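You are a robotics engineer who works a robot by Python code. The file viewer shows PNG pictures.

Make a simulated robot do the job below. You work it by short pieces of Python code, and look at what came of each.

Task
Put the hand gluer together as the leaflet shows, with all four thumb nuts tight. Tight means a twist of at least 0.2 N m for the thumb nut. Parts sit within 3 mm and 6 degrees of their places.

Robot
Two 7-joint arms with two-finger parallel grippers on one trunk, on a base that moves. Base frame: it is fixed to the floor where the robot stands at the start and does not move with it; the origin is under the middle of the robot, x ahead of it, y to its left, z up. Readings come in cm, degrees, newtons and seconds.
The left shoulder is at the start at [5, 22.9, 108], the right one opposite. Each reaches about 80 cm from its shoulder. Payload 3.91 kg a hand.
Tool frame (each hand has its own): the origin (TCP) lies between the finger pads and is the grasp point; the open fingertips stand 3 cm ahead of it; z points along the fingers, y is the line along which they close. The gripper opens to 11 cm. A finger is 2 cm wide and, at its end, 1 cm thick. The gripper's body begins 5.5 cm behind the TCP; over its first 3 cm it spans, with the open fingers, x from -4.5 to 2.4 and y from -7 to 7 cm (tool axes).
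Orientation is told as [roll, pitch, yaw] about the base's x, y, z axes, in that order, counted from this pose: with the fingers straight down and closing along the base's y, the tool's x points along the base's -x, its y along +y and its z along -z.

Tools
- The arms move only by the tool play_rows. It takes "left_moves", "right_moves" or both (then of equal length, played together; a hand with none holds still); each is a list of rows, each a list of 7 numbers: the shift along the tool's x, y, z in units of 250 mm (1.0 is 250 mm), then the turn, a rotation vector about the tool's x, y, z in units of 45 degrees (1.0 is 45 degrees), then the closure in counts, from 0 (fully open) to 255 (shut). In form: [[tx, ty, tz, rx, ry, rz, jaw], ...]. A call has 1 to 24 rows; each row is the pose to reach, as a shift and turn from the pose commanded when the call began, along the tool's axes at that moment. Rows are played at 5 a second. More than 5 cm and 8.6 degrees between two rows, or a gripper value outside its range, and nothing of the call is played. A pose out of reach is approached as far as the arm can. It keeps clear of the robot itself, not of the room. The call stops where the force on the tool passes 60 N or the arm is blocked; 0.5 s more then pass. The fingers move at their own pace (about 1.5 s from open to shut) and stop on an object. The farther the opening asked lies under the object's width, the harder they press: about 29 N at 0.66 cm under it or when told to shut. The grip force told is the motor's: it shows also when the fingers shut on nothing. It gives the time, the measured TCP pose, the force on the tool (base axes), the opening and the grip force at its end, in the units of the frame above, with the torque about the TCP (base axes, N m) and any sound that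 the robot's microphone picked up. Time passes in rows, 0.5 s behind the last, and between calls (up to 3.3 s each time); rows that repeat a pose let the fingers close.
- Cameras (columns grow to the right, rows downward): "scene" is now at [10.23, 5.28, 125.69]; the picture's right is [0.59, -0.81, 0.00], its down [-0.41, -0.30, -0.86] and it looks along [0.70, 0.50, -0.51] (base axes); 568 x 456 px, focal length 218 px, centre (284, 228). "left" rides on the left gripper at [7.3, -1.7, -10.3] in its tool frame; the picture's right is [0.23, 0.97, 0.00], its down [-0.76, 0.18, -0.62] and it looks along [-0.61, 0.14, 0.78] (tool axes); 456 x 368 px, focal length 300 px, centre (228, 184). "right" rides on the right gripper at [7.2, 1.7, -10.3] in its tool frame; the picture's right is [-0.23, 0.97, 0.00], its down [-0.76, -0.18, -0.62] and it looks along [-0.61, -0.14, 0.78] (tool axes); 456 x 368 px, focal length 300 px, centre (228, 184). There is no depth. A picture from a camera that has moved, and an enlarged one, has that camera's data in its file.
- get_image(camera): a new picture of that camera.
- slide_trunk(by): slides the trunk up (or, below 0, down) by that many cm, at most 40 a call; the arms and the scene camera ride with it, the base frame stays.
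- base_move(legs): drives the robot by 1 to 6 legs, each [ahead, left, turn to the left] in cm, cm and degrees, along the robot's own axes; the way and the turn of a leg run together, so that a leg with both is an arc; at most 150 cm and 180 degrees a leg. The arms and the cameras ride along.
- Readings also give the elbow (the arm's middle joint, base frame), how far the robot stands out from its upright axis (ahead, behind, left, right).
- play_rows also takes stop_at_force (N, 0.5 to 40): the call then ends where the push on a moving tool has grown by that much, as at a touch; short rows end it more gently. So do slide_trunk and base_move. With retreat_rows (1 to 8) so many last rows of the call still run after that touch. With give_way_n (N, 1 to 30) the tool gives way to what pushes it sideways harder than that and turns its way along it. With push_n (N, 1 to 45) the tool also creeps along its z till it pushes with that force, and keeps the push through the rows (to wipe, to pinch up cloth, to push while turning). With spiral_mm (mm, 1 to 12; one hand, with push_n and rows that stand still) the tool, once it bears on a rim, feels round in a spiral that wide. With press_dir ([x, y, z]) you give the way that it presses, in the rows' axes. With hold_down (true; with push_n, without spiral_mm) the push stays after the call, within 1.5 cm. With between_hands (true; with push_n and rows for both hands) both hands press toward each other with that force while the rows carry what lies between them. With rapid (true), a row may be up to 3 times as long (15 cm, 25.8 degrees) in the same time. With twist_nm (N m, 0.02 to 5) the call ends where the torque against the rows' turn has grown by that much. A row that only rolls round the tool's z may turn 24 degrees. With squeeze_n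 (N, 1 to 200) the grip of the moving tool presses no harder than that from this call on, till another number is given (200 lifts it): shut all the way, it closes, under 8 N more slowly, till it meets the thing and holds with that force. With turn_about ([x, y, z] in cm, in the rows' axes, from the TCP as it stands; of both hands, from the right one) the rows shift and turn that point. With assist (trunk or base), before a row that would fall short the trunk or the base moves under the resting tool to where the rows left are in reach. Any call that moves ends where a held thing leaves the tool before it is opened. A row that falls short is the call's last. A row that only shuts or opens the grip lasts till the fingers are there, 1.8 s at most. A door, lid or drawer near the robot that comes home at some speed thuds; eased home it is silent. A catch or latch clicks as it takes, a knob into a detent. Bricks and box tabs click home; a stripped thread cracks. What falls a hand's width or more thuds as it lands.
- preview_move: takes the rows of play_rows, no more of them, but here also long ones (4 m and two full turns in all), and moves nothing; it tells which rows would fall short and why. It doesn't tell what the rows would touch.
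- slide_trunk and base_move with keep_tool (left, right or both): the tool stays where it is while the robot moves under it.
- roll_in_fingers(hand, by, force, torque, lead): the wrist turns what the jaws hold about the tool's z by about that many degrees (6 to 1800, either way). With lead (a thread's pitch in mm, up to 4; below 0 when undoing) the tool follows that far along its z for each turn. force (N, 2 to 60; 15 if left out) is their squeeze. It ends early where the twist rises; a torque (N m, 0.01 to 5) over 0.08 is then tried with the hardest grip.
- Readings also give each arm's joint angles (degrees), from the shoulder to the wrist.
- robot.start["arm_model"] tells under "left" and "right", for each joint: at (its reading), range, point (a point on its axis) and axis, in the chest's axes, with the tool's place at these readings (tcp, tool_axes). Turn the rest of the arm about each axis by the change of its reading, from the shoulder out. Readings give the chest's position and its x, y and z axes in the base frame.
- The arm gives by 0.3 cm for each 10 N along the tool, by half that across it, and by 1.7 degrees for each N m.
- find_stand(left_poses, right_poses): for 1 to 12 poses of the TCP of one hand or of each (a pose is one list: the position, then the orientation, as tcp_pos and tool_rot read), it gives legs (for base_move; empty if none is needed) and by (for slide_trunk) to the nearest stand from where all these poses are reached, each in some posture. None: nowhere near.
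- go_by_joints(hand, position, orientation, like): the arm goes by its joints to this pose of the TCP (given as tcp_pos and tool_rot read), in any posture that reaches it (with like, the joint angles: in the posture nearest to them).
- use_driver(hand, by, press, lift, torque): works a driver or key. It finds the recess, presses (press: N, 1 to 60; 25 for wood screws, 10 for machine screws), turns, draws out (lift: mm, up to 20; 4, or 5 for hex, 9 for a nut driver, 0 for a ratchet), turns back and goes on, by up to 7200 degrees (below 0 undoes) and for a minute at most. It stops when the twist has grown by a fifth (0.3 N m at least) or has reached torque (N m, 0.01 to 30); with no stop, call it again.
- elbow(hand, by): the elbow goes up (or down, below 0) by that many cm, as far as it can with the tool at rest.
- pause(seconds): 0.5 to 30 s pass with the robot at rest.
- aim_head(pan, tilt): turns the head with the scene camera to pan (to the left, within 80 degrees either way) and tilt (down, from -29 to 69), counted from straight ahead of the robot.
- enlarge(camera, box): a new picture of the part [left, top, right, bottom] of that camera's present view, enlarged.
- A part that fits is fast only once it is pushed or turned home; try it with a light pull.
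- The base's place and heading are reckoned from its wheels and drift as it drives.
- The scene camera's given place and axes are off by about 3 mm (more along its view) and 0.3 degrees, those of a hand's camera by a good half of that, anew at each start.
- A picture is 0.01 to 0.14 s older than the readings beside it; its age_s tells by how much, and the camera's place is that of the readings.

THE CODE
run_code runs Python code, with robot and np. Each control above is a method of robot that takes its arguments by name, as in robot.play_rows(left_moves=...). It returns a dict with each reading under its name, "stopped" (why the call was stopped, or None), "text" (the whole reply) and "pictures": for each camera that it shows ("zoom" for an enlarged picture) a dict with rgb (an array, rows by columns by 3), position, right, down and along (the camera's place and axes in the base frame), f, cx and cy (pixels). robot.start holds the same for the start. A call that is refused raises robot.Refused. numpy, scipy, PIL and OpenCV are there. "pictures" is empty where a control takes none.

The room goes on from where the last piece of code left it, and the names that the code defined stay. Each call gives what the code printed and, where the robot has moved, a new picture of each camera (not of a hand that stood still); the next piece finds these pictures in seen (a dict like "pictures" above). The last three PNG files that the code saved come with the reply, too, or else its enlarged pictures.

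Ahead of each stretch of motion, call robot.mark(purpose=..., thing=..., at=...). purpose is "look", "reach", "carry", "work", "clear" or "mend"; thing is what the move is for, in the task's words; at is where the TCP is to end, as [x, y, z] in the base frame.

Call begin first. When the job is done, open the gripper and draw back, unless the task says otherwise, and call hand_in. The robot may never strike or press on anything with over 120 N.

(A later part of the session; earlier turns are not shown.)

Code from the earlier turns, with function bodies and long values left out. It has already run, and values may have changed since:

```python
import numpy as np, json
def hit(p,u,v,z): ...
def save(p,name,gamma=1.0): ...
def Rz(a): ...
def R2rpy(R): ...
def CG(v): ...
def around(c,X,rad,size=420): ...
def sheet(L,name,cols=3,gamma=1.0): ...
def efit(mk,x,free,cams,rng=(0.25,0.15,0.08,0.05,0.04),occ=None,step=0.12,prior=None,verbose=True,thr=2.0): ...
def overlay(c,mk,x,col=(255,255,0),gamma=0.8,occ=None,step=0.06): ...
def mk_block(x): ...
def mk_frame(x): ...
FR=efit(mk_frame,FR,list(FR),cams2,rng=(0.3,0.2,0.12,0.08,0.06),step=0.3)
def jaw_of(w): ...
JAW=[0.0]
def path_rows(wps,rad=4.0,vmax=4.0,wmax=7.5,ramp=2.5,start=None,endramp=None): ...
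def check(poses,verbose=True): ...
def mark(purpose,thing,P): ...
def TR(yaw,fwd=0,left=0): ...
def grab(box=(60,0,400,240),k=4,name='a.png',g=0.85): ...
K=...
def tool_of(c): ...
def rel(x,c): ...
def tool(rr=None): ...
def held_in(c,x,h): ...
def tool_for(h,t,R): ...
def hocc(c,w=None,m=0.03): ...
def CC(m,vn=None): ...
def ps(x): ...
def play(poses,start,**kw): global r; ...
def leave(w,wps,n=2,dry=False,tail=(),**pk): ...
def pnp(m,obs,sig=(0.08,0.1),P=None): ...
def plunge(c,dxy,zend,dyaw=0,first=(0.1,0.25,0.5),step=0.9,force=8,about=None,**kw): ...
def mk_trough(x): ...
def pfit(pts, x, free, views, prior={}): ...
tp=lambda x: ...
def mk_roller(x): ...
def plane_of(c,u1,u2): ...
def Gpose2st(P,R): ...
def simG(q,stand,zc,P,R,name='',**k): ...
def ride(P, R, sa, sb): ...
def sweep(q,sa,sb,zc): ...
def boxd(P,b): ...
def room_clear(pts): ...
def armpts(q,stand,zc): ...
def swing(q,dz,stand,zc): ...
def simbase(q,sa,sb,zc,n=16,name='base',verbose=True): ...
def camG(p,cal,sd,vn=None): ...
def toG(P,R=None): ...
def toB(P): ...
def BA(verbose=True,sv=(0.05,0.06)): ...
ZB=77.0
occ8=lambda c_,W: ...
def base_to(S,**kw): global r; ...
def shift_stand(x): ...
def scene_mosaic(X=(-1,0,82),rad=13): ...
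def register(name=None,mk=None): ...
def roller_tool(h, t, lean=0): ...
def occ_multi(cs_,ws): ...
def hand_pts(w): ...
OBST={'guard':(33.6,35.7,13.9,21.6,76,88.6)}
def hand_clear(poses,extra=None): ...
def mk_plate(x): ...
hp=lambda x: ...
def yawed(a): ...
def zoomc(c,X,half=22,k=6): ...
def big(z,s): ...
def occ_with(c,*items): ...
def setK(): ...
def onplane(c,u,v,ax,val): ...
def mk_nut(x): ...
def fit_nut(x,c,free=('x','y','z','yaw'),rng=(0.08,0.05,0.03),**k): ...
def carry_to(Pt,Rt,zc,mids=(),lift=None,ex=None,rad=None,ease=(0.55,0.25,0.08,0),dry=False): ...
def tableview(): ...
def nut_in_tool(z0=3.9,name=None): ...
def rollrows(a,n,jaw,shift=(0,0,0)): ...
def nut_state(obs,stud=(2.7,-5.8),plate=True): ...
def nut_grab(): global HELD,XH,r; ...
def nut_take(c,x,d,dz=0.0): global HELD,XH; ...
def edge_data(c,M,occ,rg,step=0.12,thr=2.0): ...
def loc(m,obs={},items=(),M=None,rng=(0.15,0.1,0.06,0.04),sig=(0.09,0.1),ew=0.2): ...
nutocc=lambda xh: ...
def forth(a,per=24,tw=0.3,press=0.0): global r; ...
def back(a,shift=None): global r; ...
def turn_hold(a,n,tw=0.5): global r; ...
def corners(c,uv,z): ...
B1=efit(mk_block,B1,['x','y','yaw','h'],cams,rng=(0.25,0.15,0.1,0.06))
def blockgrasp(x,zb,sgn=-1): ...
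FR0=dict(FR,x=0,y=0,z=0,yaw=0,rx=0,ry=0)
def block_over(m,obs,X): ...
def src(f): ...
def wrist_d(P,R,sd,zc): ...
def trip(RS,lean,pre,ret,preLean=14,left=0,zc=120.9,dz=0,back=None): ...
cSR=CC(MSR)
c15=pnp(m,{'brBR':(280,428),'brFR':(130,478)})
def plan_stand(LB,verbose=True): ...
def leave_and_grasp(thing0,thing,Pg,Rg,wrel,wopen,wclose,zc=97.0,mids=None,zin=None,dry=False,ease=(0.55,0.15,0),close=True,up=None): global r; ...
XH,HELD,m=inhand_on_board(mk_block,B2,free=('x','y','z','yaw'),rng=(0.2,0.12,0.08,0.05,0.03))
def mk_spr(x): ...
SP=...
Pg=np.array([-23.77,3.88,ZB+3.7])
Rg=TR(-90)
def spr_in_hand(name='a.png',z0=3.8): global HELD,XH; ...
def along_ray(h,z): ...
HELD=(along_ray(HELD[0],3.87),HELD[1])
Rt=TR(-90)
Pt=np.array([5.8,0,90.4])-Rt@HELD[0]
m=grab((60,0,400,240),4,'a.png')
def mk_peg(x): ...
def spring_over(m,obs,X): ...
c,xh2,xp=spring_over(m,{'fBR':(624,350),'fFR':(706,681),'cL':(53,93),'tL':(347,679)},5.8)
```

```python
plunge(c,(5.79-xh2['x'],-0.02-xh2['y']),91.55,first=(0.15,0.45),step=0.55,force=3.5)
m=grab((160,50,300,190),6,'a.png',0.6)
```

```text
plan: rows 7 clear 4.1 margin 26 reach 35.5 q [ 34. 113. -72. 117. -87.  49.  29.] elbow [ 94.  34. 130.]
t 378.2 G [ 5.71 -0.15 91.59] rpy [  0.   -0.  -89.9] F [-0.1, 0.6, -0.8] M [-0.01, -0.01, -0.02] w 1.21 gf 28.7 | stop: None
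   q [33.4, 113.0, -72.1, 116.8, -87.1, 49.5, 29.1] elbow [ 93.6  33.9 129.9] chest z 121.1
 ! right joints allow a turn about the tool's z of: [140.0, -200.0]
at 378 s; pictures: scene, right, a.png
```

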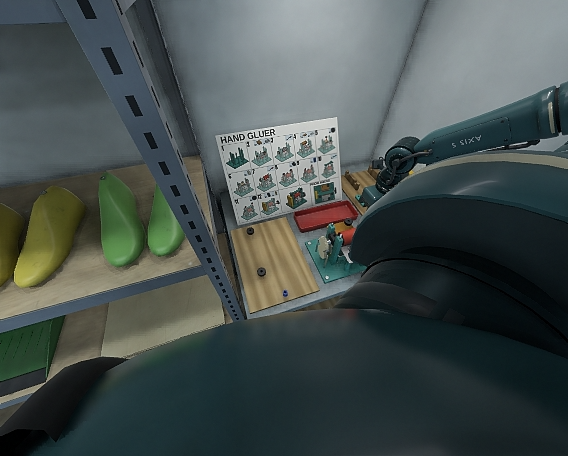

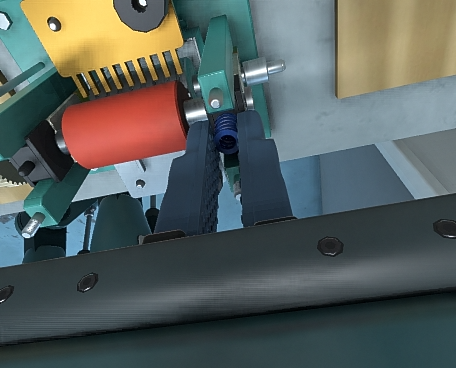

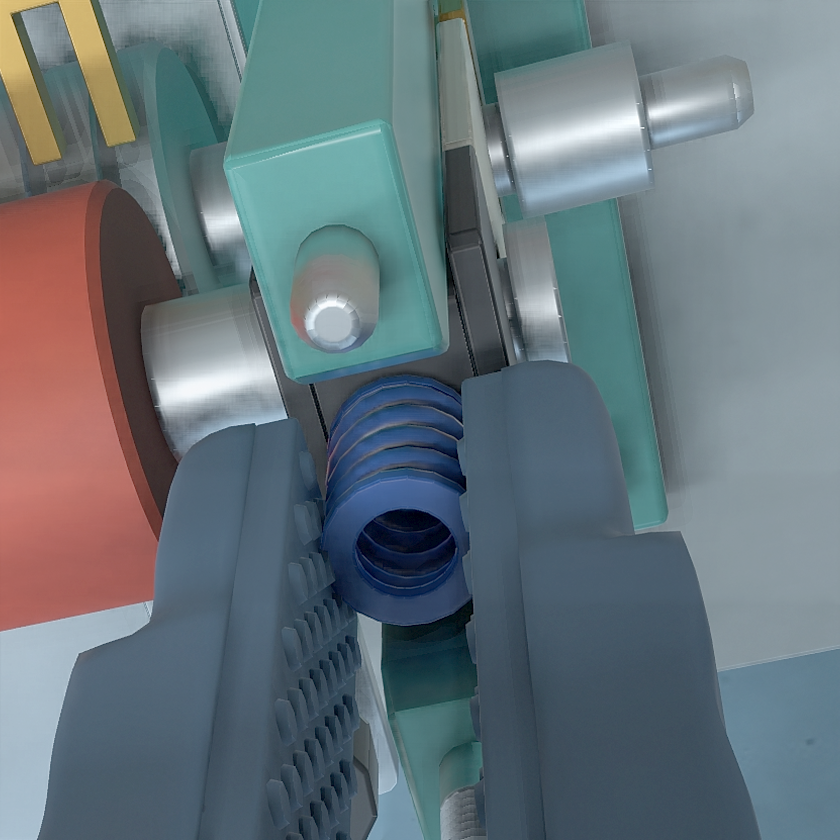

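```python
Pg=np.array([-22.82,-7.48,ZB+3.6]); Rg=TR(-90)
leave_and_grasp('blue spring','blue spring',Pg,Rg,2.6,2.6,0.6,zc=96.2,mids=[([-13,-4.6,96.5],TR(-90))],zin=93)
m=spr_in_hand()
```

```text
plan: rows 18 clear 4.2 margin 1 reach 35.3 q [  23.   58.  -63.  127. -135.   83.   87.] elbow [ 85.  45. 105.]
first sideways at [ 5.7 -0.2 94.9] [ 2.7 -0.9 96.9]
hand clear {'wall': 29.4, 'leaflet': 24.1, 'guard': 31.1, 'frameL': 2.5, 'frameR': 2.8, 'studT': 10.1, 'gears': 5.8, 'redroller': 6.2}
t 378.8 G [ 5.73 -0.16 91.6 ] rpy [  0.1  -0.  -89.9] F [0.7, -0.1, 1.4] M [-0.03, -0.02, 0.03] w 2.58 gf 0.0 | stop: None
   q [33.4, 113.0, -72.1, 116.8, -87.2, 49.5, 29.1] elbow [ 93.6  33.9 129.9] chest z 121.1
 ! right joints allow a turn about the tool's z of: [140.0, -200.0]
t 382.8 G [-22.82  -7.52  80.68] rpy [ -0.2   0.  -89.9] F [-0.3, 0.4, -0.2] M [0.01, -0.02, 0.0] w 1.2 gf 19.1 | stop: None
   q [24.5, 59.0, -65.8, 127.1, -135.1, 81.1, 87.3] elbow [ 85.8  45.5 105.5] chest z 121.25
 ! right joints allow a turn about the tool's z of: [120.0, -290.0]
{'x': -22.844, 'y': -7.668, 'z': 76.764} n 162 med 0.51
in hand [-0.148 -0.013  3.914]
at 383 s; pictures: scene, right, a.png
```

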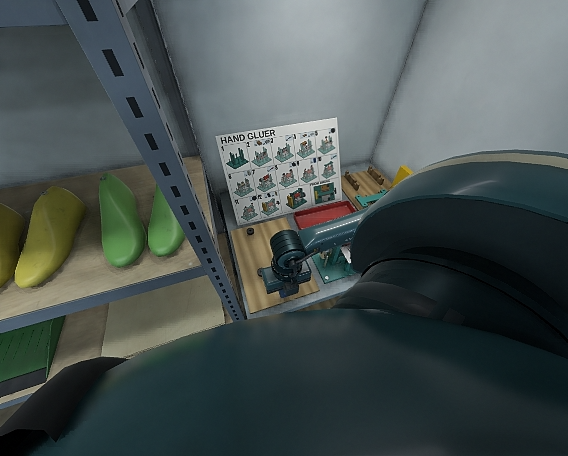

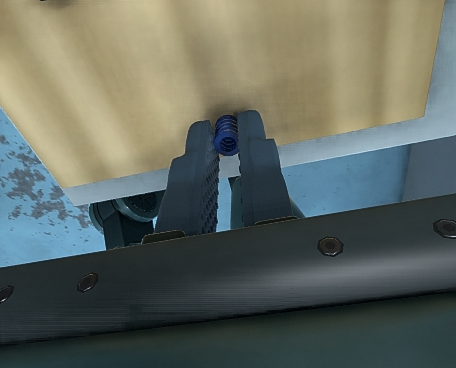

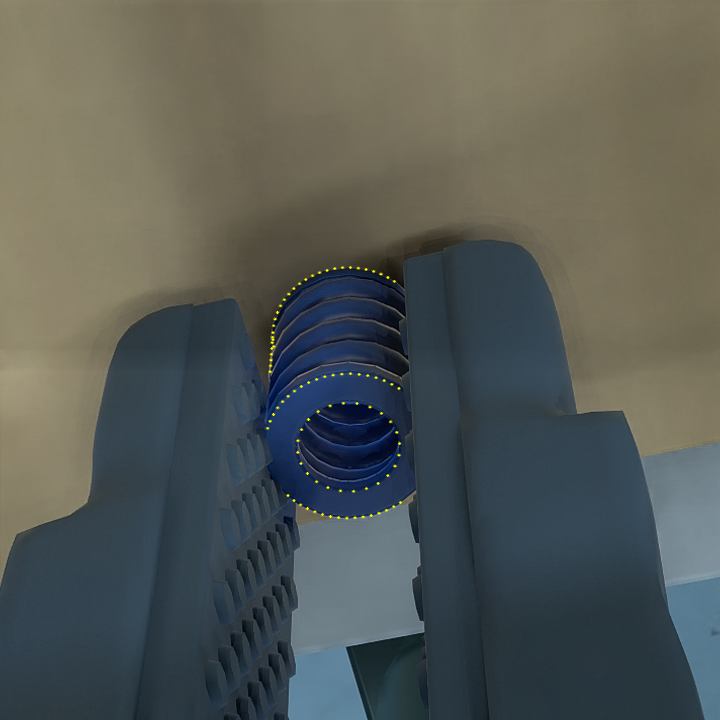

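```python
HELD=(along_ray(HELD[0],3.81),HELD[1]); print(HELD[0])
Rt=TR(-90); Pt=np.array([-5.8,0,90.4])-Rt@HELD[0]
mark('carry','blue spring',Pt-[0,0,2.7])
P0,_=tool()
carry_to(Pt,Rt,97.2,lift=9,mids=[([-14,-2.5,97.2],Rt)],ex=[[0,0,3.9]])
m=grab((60,0,400,240),4,'a.png')
```

```text
[-9.51566797e-02 -5.17886844e-04  3.81000000e+00]
plan: rows 14 clear 4.5 margin 4 reach 30.3 q [ 32. 102. -56. 129. -97.  65.  54.] elbow [ 94.  38. 126.]
hand clear {'wall': 37.9, 'leaflet': 24.5, 'guard': 37.7, 'frameL': 1.2, 'frameR': 9.9, 'studT': 12.2, 'gears': 5.2, 'redroller': 5.4}
target [-5.8   0.1  94.21] [  0.   0. -90.]
t 386.0 G [-5.69  0.16 94.32] rpy [  0.1  -0.1 -89.9] F [0.4, 0.5, -0.4] M [-0.02, 0.0, 0.0] w 1.18 gf 29.0 | stop: None
   q [31.2, 102.7, -54.5, 128.6, -95.6, 65.8, 53.8] elbow [ 93.8  37.9 125.9] chest z 120.84
 ! right joints allow a turn about the tool's z of: [110.0, -220.0]
at 386 s; pictures: scene, right, a.png
```

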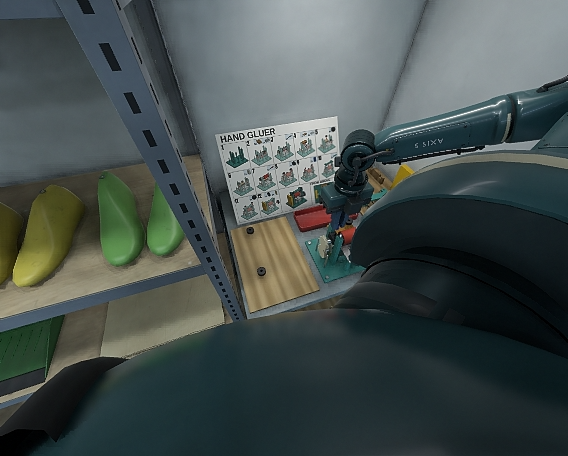

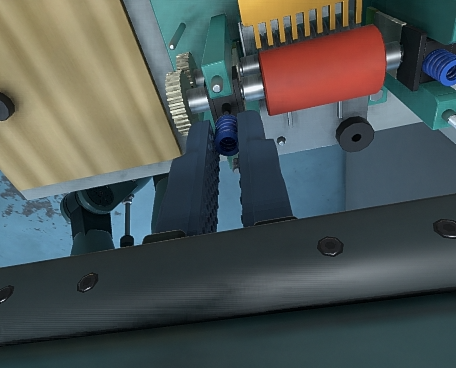

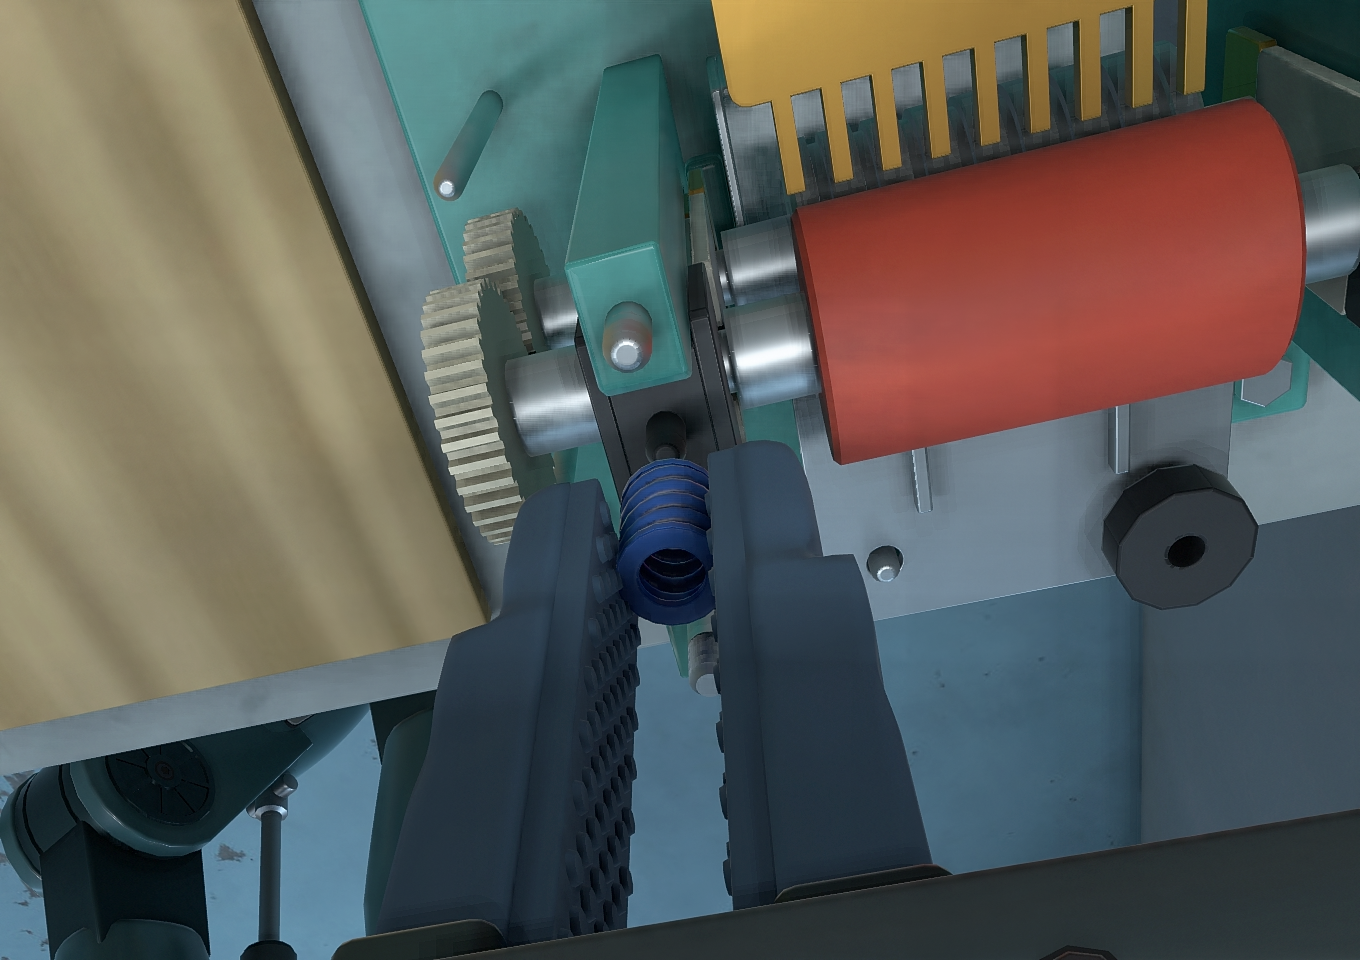

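```python
def mk_peg(x): return dict(cyl=[((0,0,0),2,0.295,0,0.6)])
c,xh2,xp=spring_over(m,{'fBL':(625,354),'fFL':(706,684),'gB':(446,188),'tL':(886,574)},-5.8)
```

```text
loc [-0.02 -0.13 -0.    0.02 -0.1  -0.09] edges 556 med 0.69 {'fBL': [-0.1, -0.1], 'fFL': [1.5, 0.2], 'gB': [0.8, -0.3], 'tL': [-1.0, -0.3]}
held {'x': -5.71, 'y': 0.18, 'z': 90.43, 'rx': -0.13, 'ry': -0.18}
{'x': -5.718, 'y': 0.183} n 111 med 0.52
{'x': -5.841, 'y': -0.0} n 22 med 0.26
{'x': -5.851, 'y': -0.002} n 79 med 0.41
[-5.71  0.28 94.24] [ -0.   -0.1 -89.9]
at 386 s; pictures: a.png
```

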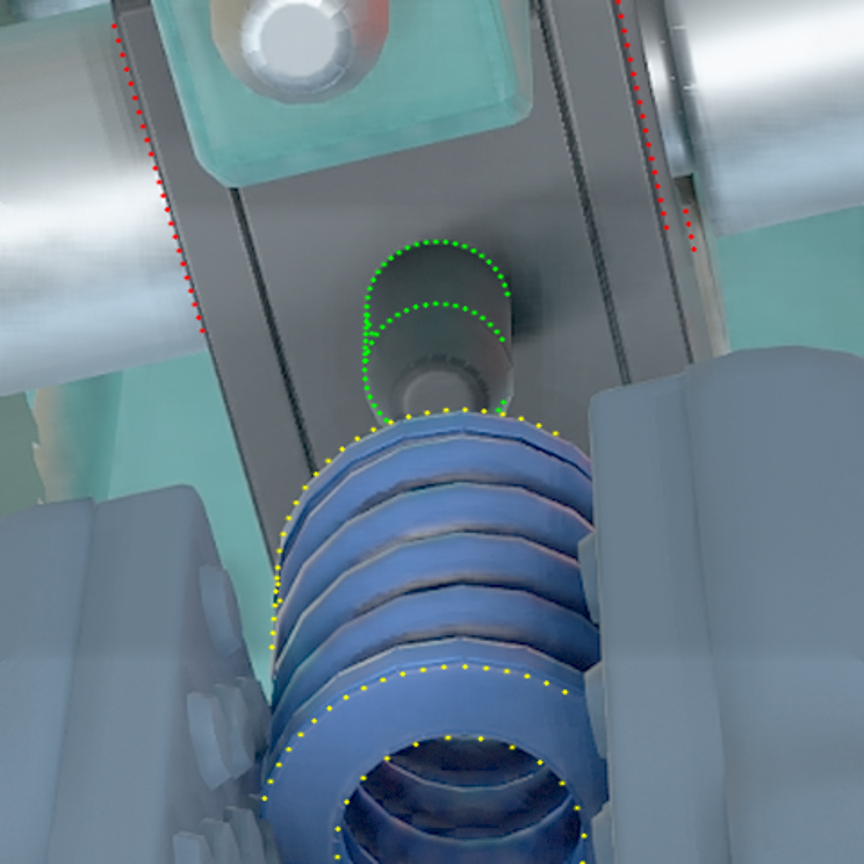

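```python
plunge(c,(xp['x']+0.005-xh2['x'],xp['y']-xh2['y']),91.48,first=(0.15,0.45),step=0.55,force=3.5)
m=grab((160,50,300,190),6,'a.png',0.6)
def mk_bridge(x):
    a,b,w,l,h=x['a'],x['b'],x['w'],x['l'],x['h']; k=0.3; E=[]
    for z in (0,h):
        for sx in (1,-1):
            E+=[[(sx*a,-l+k,z),(sx*a,l-k,z)]]
            for sy in (1,-1): E+=[[(sx*(a-k),sy*l,z),(sx*(b+k),sy*l,z)],[(sx*b,sy*(l-k),z),(sx*b,sy*w,z)]]
        for sy in (1,-1): E+=[[(-b,sy*w,z),(b,sy*w,z)]]
    for sx in (1,-1):
        for sy in (1,-1): E+=[[(sx*5.8+x['rh']*np.cos(t),sy*2.3+x['rh']*np.sin(t),h) for t in np.linspace(0,2*np.pi,17)]]
    return dict(edges=E,occ=[(-b,b,-w,w,0,h),(b,a,-l,l,0,h),(-a,-b,-l,l,0,h)])
BR=dict(a=6.7,b=4.7,w=1.3,l=3.2,h=0.8,rh=0.37,x=23.015,y=18.33,z=77.67,yaw=-0.55,rx=0,ry=0)
BR=efit(mk_bridge,BR,['x','y','yaw','a','b','w','l','rh'],[c15,CG('H8')],rng=(0.4,0.25,0.15,0.1,0.06))
BR=efit(mk_bridge,BR,['x','y','z','yaw','a','b','w','l','rh','h'],[c15,CG('H8'),CG('H14'),CG('H12')],rng=(0.15,0.1,0.06))
sheet([overlay(around(cc_,[23,18.3,78],8.5,560),mk_bridge,BR,step=0.1) for cc_ in (c15,CG('H8'),cSR,CG('H14'))],'b.png',2)
```

```text
plan: rows 7 clear 4.9 margin 15 reach 30.7 q [  29.  100.  -57.  127. -100.   63.   55.] elbow [ 94.  39. 125.]
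t 387.8 G [-5.84 -0.11 91.56] rpy [  0.1  -0.2 -90. ] F [0.6, 0.0, 0.1] M [0.02, -0.03, 0.01] w 1.18 gf 28.6 | stop: None
   q [28.8, 100.3, -57.0, 127.5, -100.0, 62.9, 55.6] elbow [ 93.5  38.7 124.9] chest z 120.84
 ! right joints allow a turn about the tool's z of: [110.0, -220.0]
{'x': 22.995, 'y': 18.274, 'yaw': -0.573, 'a': 6.9, 'b': 4.706, 'w': 1.39, 'l': 3.092, 'rh': 0.368} n 827 med 0.33
{'x': 22.974, 'y': 18.283, 'z': 77.705, 'yaw': -0.531, 'a': 6.887, 'b': 4.692, 'w': 1.391, 'l': 3.087, 'rh': 0.368, 'h': 0.827} n 820 med 0.31
at 388 s; pictures: scene, right, a.png, b.png
```

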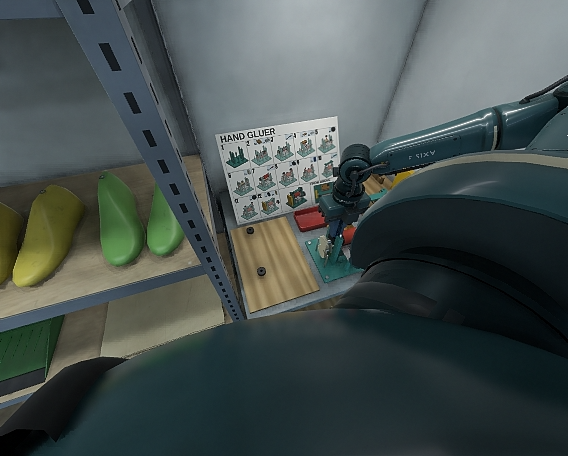

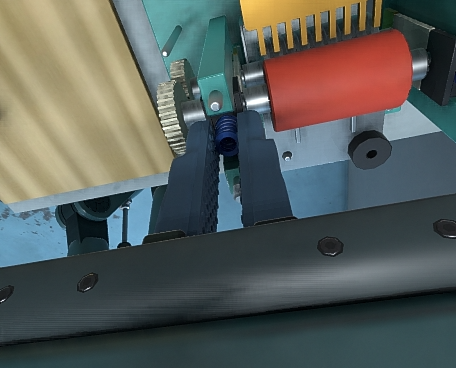

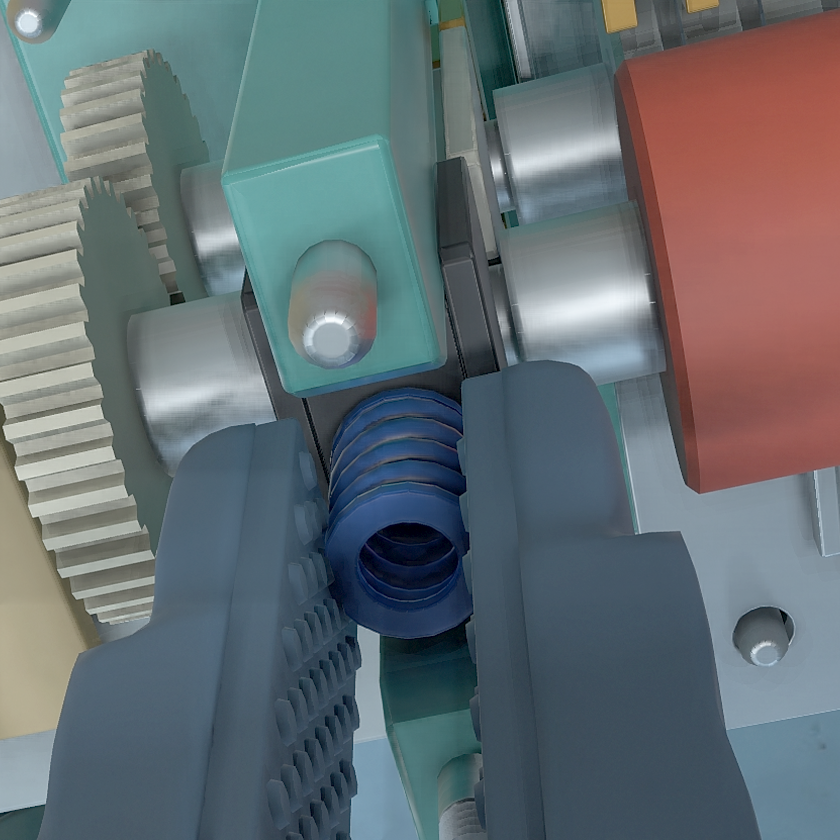

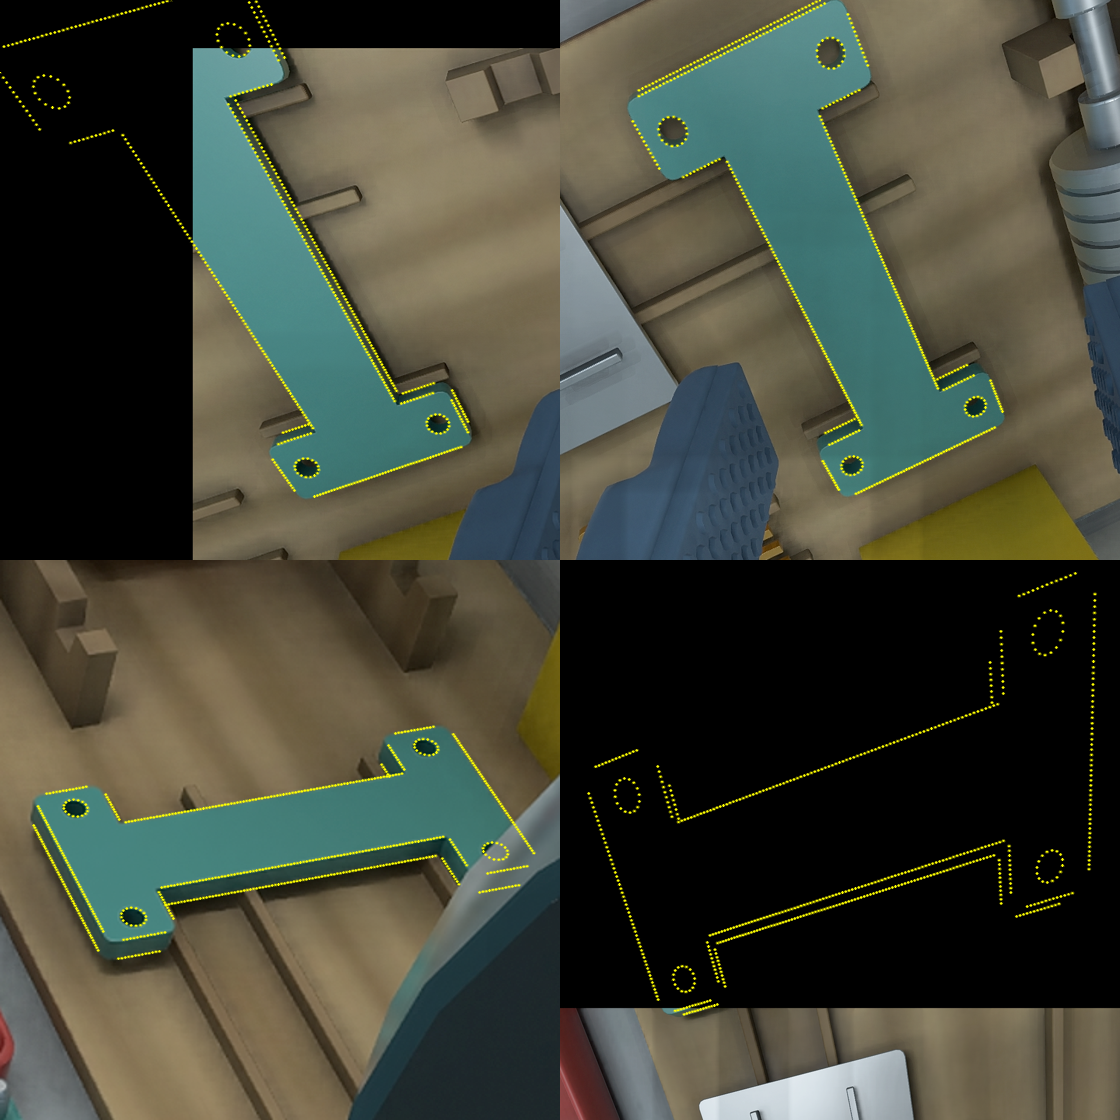

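```python
print([hit(c15,u,v,77.65).round(2) for u,v in ((188,158),(130,42),(288,361))])
Rg=Rz(BR['yaw'])@TR(0,0,20); tip=np.array([23.1,18.28,77.68]); Pg=tip-3*Rg[:,2]; Ph=Pg+[0,0,2.2]; print(Pg)
p_=leave_and_grasp('blue spring','bridge',Ph,Rg,2.6,4.4,0,zc=96.3,mids=[([8,9,97],TR(-42,0,11))],zin=91,close=False,dry=True)
print(np.array([np.r_[p[0],R2rpy(p[1])] for p in p_]).round(1)); hand_clear([(Pg,Rg,jaw_of(4.4))]); check(p_+[(Pg,Rg,0)])
```

```text
[array([21.31, 21.59, 77.65]), array([18.58, 21.61, 77.65]), array([27.22, 21.5 , 77.65])]
[22.07398368 18.28951399 80.49907786]
plan: rows 21 clear 4.5 margin 15 reach 58.3 q [  34.   69.  -47.   43. -116.   68.  -91.] elbow [ 88.  47. 111.]
first sideways at [-5.8 -0.1 94.7] [-4.5  0.8 96.9]
hand clear {'wall': 13.7, 'leaflet': 5.5, 'guard': 9.4, 'frameL': 2.8, 'frameR': 3.1, 'studT': 12.0, 'gears': 6.3, 'redroller': 6.4}
[[ -5.8  -0.1  92.4   0.1  -0.2 -90. ]
 [ -5.8  -0.1  94.7   0.1  -0.2 -90. ]
 [ -4.5   0.8  96.9   0.9  -0.6 -85.9]
 [ -2.5   2.1  97.1   2.4  -1.6 -78.4]
 [ -0.3   3.6  97.1   3.8  -2.7 -70.8]
 [  1.9   5.   97.    5.   -3.9 -63.3]
 [  4.1   6.4  97.    6.1  -5.4 -55.8]
 [  6.3   7.9  96.9   6.9  -6.9 -48.3]
 [  8.5   9.4  96.5   7.3  -8.7 -40.8]
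 [ 11.2  11.1  95.6   6.6 -11.2 -33.4]
 [ 13.8  12.8  94.5   5.5 -13.6 -25.8]
 [ 16.3  14.5  93.4   4.2 -15.8 -18.1]
 [ 18.8  16.1  92.3   2.5 -17.9 -10.3]
 [ 20.6  17.3  90.9   0.5 -19.6  -2.3]
 [ 22.1  18.3  87.9   0.  -20.   -0.5]
 [ 22.1  18.3  84.9   0.  -20.   -0.5]
 [ 22.1  18.3  83.9   0.  -20.   -0.5]
 [ 22.1  18.3  83.2   0.  -20.   -0.5]
 [ 22.1  18.3  82.8   0.  -20.   -0.5]
 [ 22.1  18.3  82.7   0.  -20.   -0.5]]
hand clear {'wall': 13.7, 'leaflet': 4.6, 'guard': 9.3, 'frameL': 20.9, 'frameR': 13.5, 'studT': 22.8, 'gears': 23.7, 'redroller': 16.7}
plan: rows 21 clear 4.5 margin 15 reach 59.1 q [  35.   65.  -48.   37. -117.   66.  -93.] elbow [ 87.  47. 110.]
at 388 s; pictures: none, as the robot has not moved
```

```python
leave_and_grasp('blue spring','bridge',Ph,Rg,2.6,4.4,0,zc=96.3,mids=[([8,9,97],TR(-42,0,11))],zin=91,close=False,ease=(0.45,0.1,0))
m=grab((40,0,400,230),4,None); c=CC(m)
xb=efit(mk_bridge,BR,['x','y','yaw'],[c],rng=(0.4,0.25,0.15),occ=hocc(c))
xb=efit(mk_bridge,xb,['x','y','z','yaw'],[c],rng=(0.15,0.1,0.06,0.04),occ=hocc(c))
save(overlay(c,mk_bridge,xb,occ=hocc(c),step=0.1),'a.png')
```

```text
plan: rows 21 clear 4.5 margin 15 reach 58.3 q [  34.   69.  -47.   43. -116.   68.  -91.] elbow [ 88.  47. 111.]
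first sideways at [-5.8 -0.1 94.7] [-4.5  0.8 96.9]
hand clear {'wall': 13.7, 'leaflet': 5.5, 'guard': 9.4, 'frameL': 2.8, 'frameR': 3.1, 'studT': 12.0, 'gears': 6.3, 'redroller': 6.4}
t 388.4 G [-5.830e+00  3.000e-02  9.147e+01] rpy [  0.1  -0.3 -90. ] F [0.6, 0.1, 0.5] M [-0.02, -0.04, 0.0] w 2.58 gf 0.0 | stop: None
   q [28.8, 100.2, -56.9, 127.3, -99.9, 62.9, 55.4] elbow [ 93.9  39.  124.8] chest z 120.84
 ! right joints allow a turn about the tool's z of: [110.0, -220.0]
t 392.8 G [21.94 18.41 82.59] rpy [ -0.  -19.9  -0.5] F [0.2, 0.5, 0.4] M [-0.01, -0.01, 0.04] w 4.37 gf 0.0 | stop: None
   q [33.7, 67.8, -45.0, 42.1, -117.2, 68.5, -91.5] elbow [ 87.8  46.5 110.8] chest z 120.84
 ! right joints allow a turn about the tool's z of: [270.0, -80.0]
{'x': 22.819, 'y': 18.33, 'yaw': -0.426} n 385 med 0.14
{'x': 22.813, 'y': 18.327, 'z': 77.708, 'yaw': -0.43} n 387 med 0.41
at 393 s; pictures: scene, right, a.png
```

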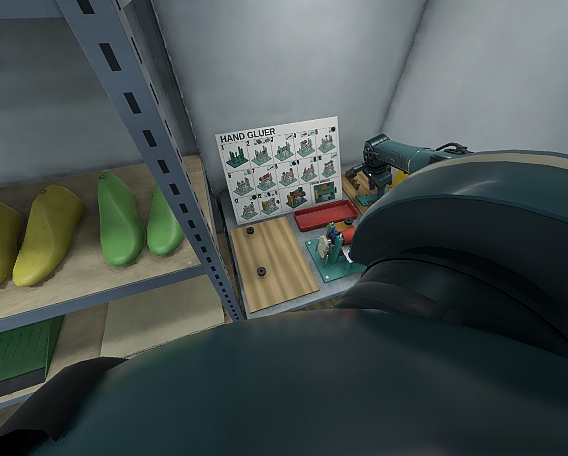

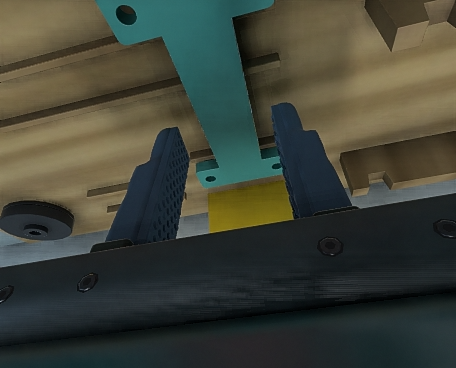

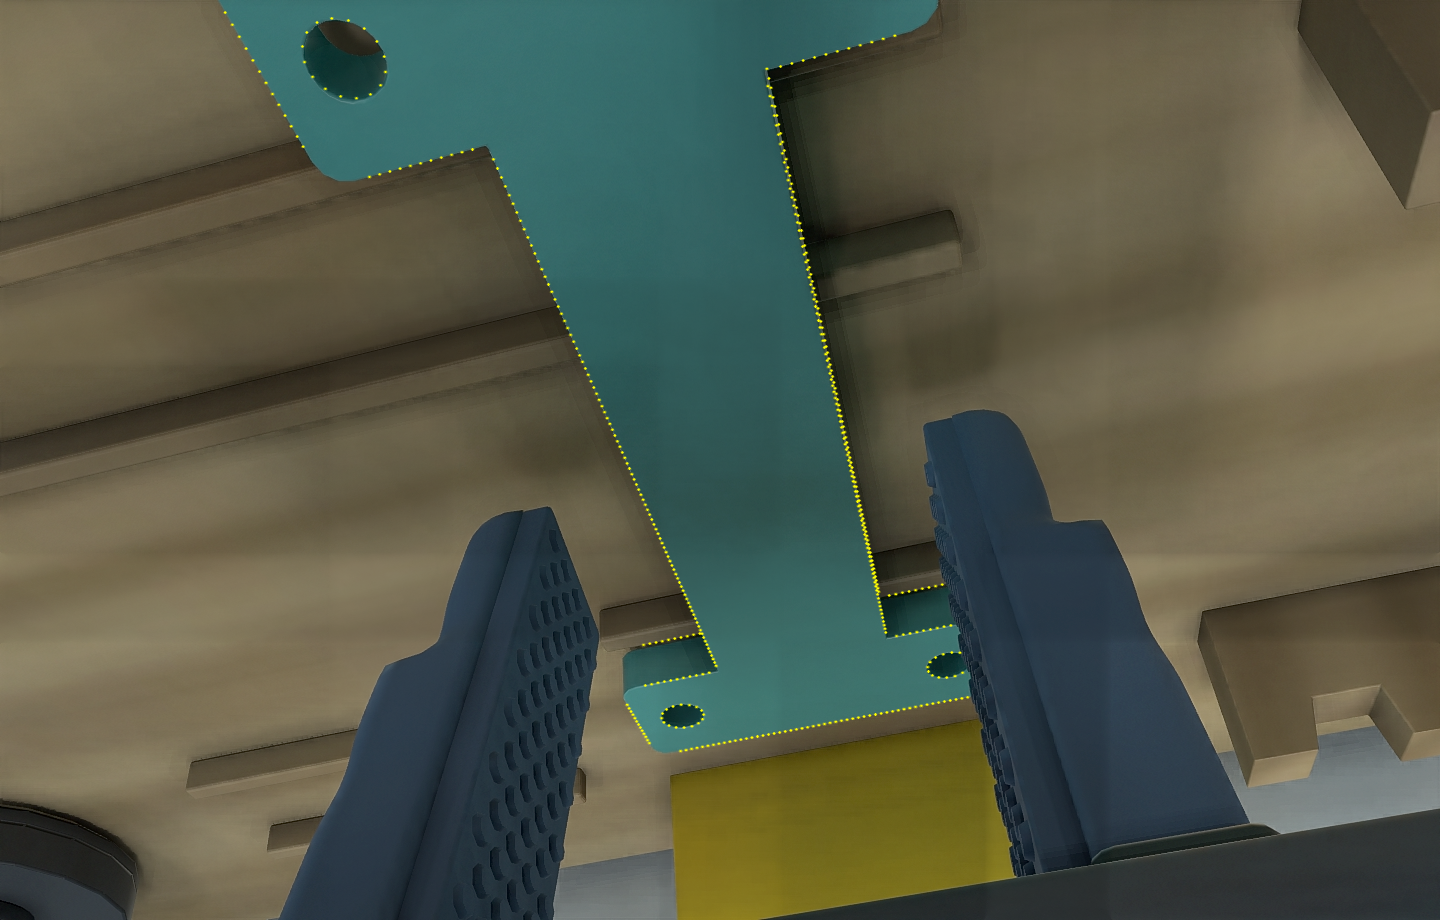

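```python
H17=grab((0,170,110,260),8,'b.png',0.55); c17=CC(H17); dx17=np.array([xb['x']-BR['x'],xb['y']-BR['y'],xb['z']-BR['z']])
P,R=tool_of(c); Rg=Rz(xb['yaw'])@TR(0,0,20); tip=np.array([xb['x']+0.15,xb['y'],xb['z']-0.06]); Pg=tip-3*Rg[:,2]; D=P[2]-Pg[2]; print(Pg-P)
poses=[(np.r_[Pg[:2],P[2]-D*f],Rg,jaw_of(w)) for f,w in ((0.12,4.4),(0.37,4.4),(0.68,4.4),(0.92,4.4),(1,3.7))]+[(Pg,Rg,jaw_of(1.9))]
play(poses,(P,R))
m=grab((40,0,400,230),4,None); c=CC(m)
XH=efit(mk_bridge,xb,['x','y','z','yaw'],[c],rng=(0.3,0.2,0.1,0.06),occ=hocc(c))
XH=efit(mk_bridge,XH,['x','y','z','yaw','rx','ry'],[c],rng=(0.06,0.04,0.03),occ=hocc(c)); HELD=rel(XH,c); print(HELD[0].round(3),HELD[1].round(3))
save(overlay(c,mk_bridge,XH,occ=hocc(c),step=0.1),'a.png')
```

```text
[-6.56009730e-05 -7.22386860e-02 -2.12110886e+00]
t 394.5 G [22.13 18.32 80.49] rpy [  0.1 -19.9  -0.7] F [0.1, 0.2, -0.1] M [0.01, 0.03, -0.02] w 2.76 gf 25.0 | stop: None
   q [34.2, 64.7, -45.5, 37.2, -117.8, 66.0, -93.2] elbow [ 86.8  46.9 109.6] chest z 120.84
 ! right joints allow a turn about the tool's z of: [270.0, -80.0]
{'x': 22.944, 'y': 18.327, 'z': 77.647, 'yaw': -0.556} n 251 med 0.37
{'x': 22.942, 'y': 18.327, 'z': 77.65, 'yaw': -0.571, 'rx': 0.117, 'ry': 0.061} n 251 med 0.40
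[0.206 0.009 2.946] [[-0.94   0.001 -0.341]
 [ 0.001  1.    -0.001]
 [ 0.341 -0.002 -0.94 ]]
at 395 s; pictures: scene, right, b.png, a.png
```

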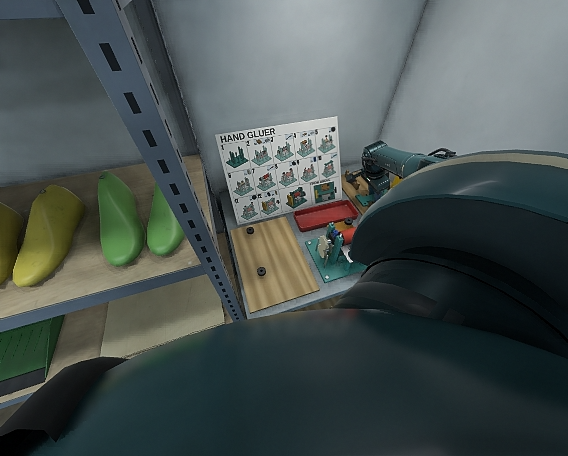

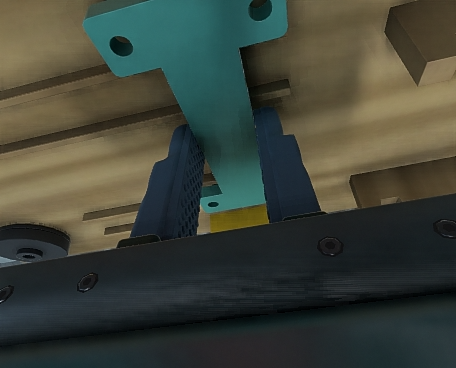

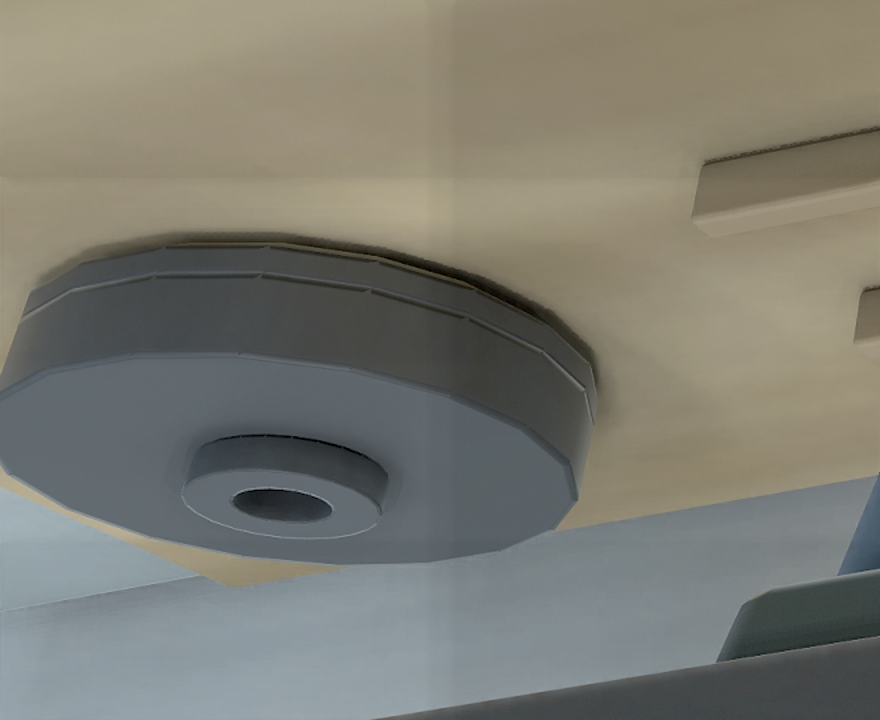

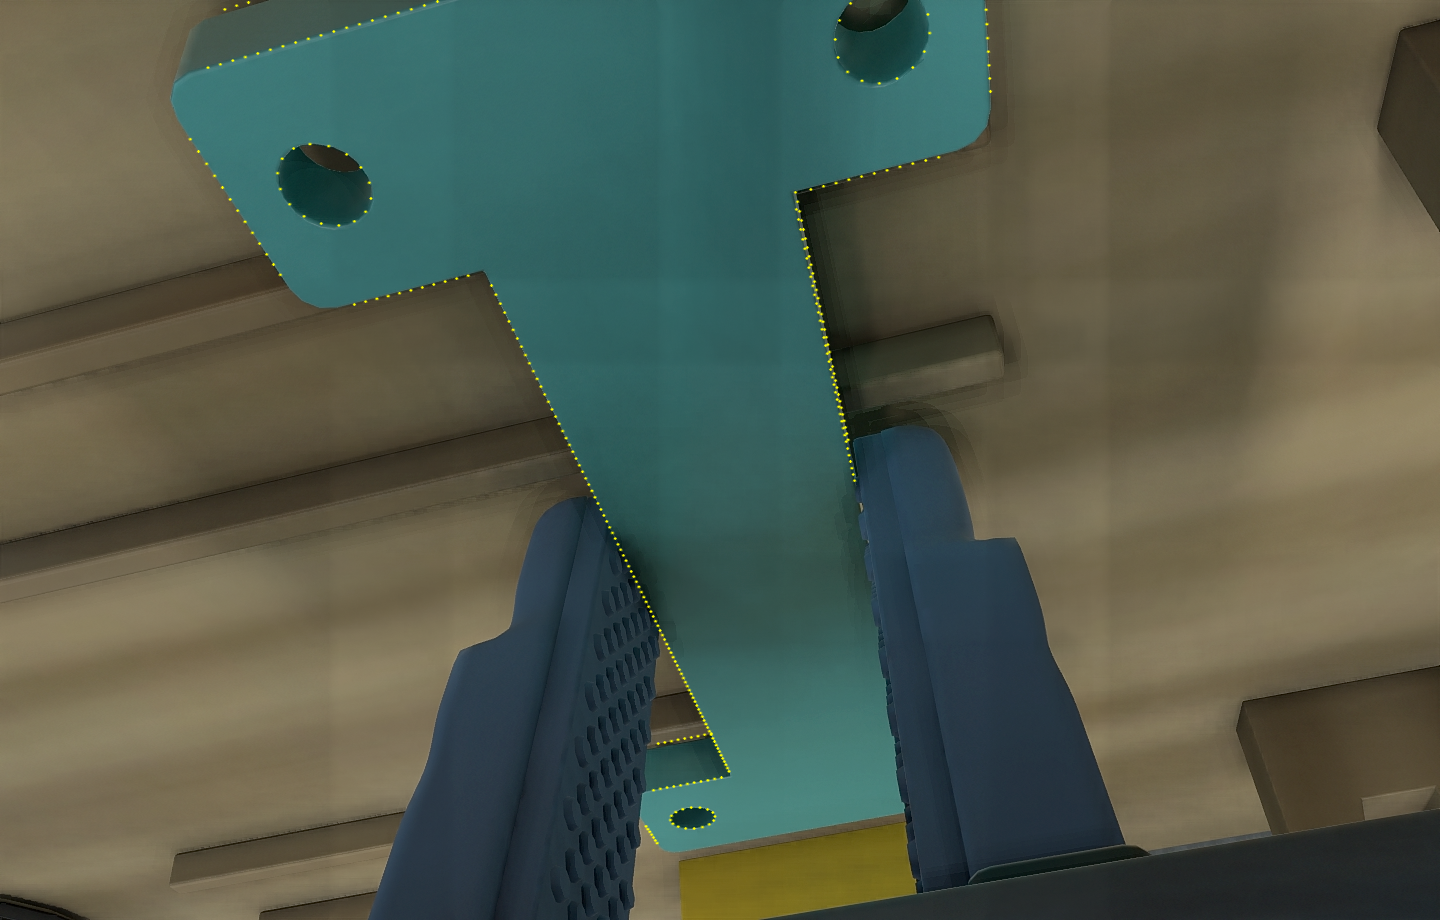

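```python
Pt,Rt=tool_for(HELD,[0,0,91.6],np.eye(3))
exb=[HELD[0]+HELD[1]@[a,b,0] for a in (-6.9,-4.7,4.7,6.9) for b in (-3.1,0,3.1)]
mark('carry','bridge',Pt-[0,0,2])
P0,R0_=tool()
poses,start=path_rows([(P0+[0,-0.3,9],R0_),([12,10,96.8],Rt),(np.r_[Pt[:2],97],Rt),(Pt+[0,0,1.0],Rt)],rad=[5,5,1.2,1],endramp=3); poses+=[(Pt+[0,0,d],Rt,JAW[0]) for d in (0.55,0.25,0.08,0)]
c_=check(poses); hand_clear(poses[:-5],exb); print(np.array([p[0]+p[1]@HELD[0] for p in poses]).round(1))
```

```text
plan: rows 17 clear 5.2 margin 14 reach 58.8 q [  23.  100.  -47.  129. -108.   82.  -29.] elbow [ 93.  39. 125.]
hand clear {'wall': 8.1, 'leaflet': 4.9, 'guard': 3.7, 'frameL': 2.2, 'frameR': 2.2, 'studT': 9.6, 'gears': 5.7, 'redroller': 5.4}
[[22.9 18.3 78.4]
 [22.9 18.2 80.8]
 [22.6 17.9 84.6]
 [21.  16.5 87.8]
 [18.4 14.4 89.9]
 [15.7 12.3 91.8]
 [12.9 10.1 93.3]
 [ 9.8  7.7 94. ]
 [ 6.8  5.3 94.1]
 [ 3.7  2.9 94.1]
 [ 1.1  0.9 94.1]
 [ 0.   0.  93.3]
 [ 0.   0.  92.6]
 [ 0.   0.  92.1]
 [ 0.   0.  91.8]
 [ 0.   0.  91.7]
 [ 0.   0.  91.6]]
at 395 s; pictures: none, as the robot has not moved
```

```python
play(poses,start)
m=grab((0,0,456,250),3,'a.png')
MSB=scene_mosaic((-3,0,88),8); save(big(MSB,2),'b.png')
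```

```text
t 398.2 G [-0.89 -0.12 94.42] rpy [ -0.2 -20.1   0. ] F [-0.7, -0.2, -1.3] M [0.01, 0.02, 0.0] w 2.76 gf 25.1 | stop: None
   q [25.4, 99.5, -49.8, 129.4, -109.2, 83.4, -29.0] elbow [ 93.5  39.2 124.6] chest z 120.87
 ! right joints allow a turn about the tool's z of: [200.0, -140.0]
at 398 s; pictures: scene, right, a.png, b.png
```

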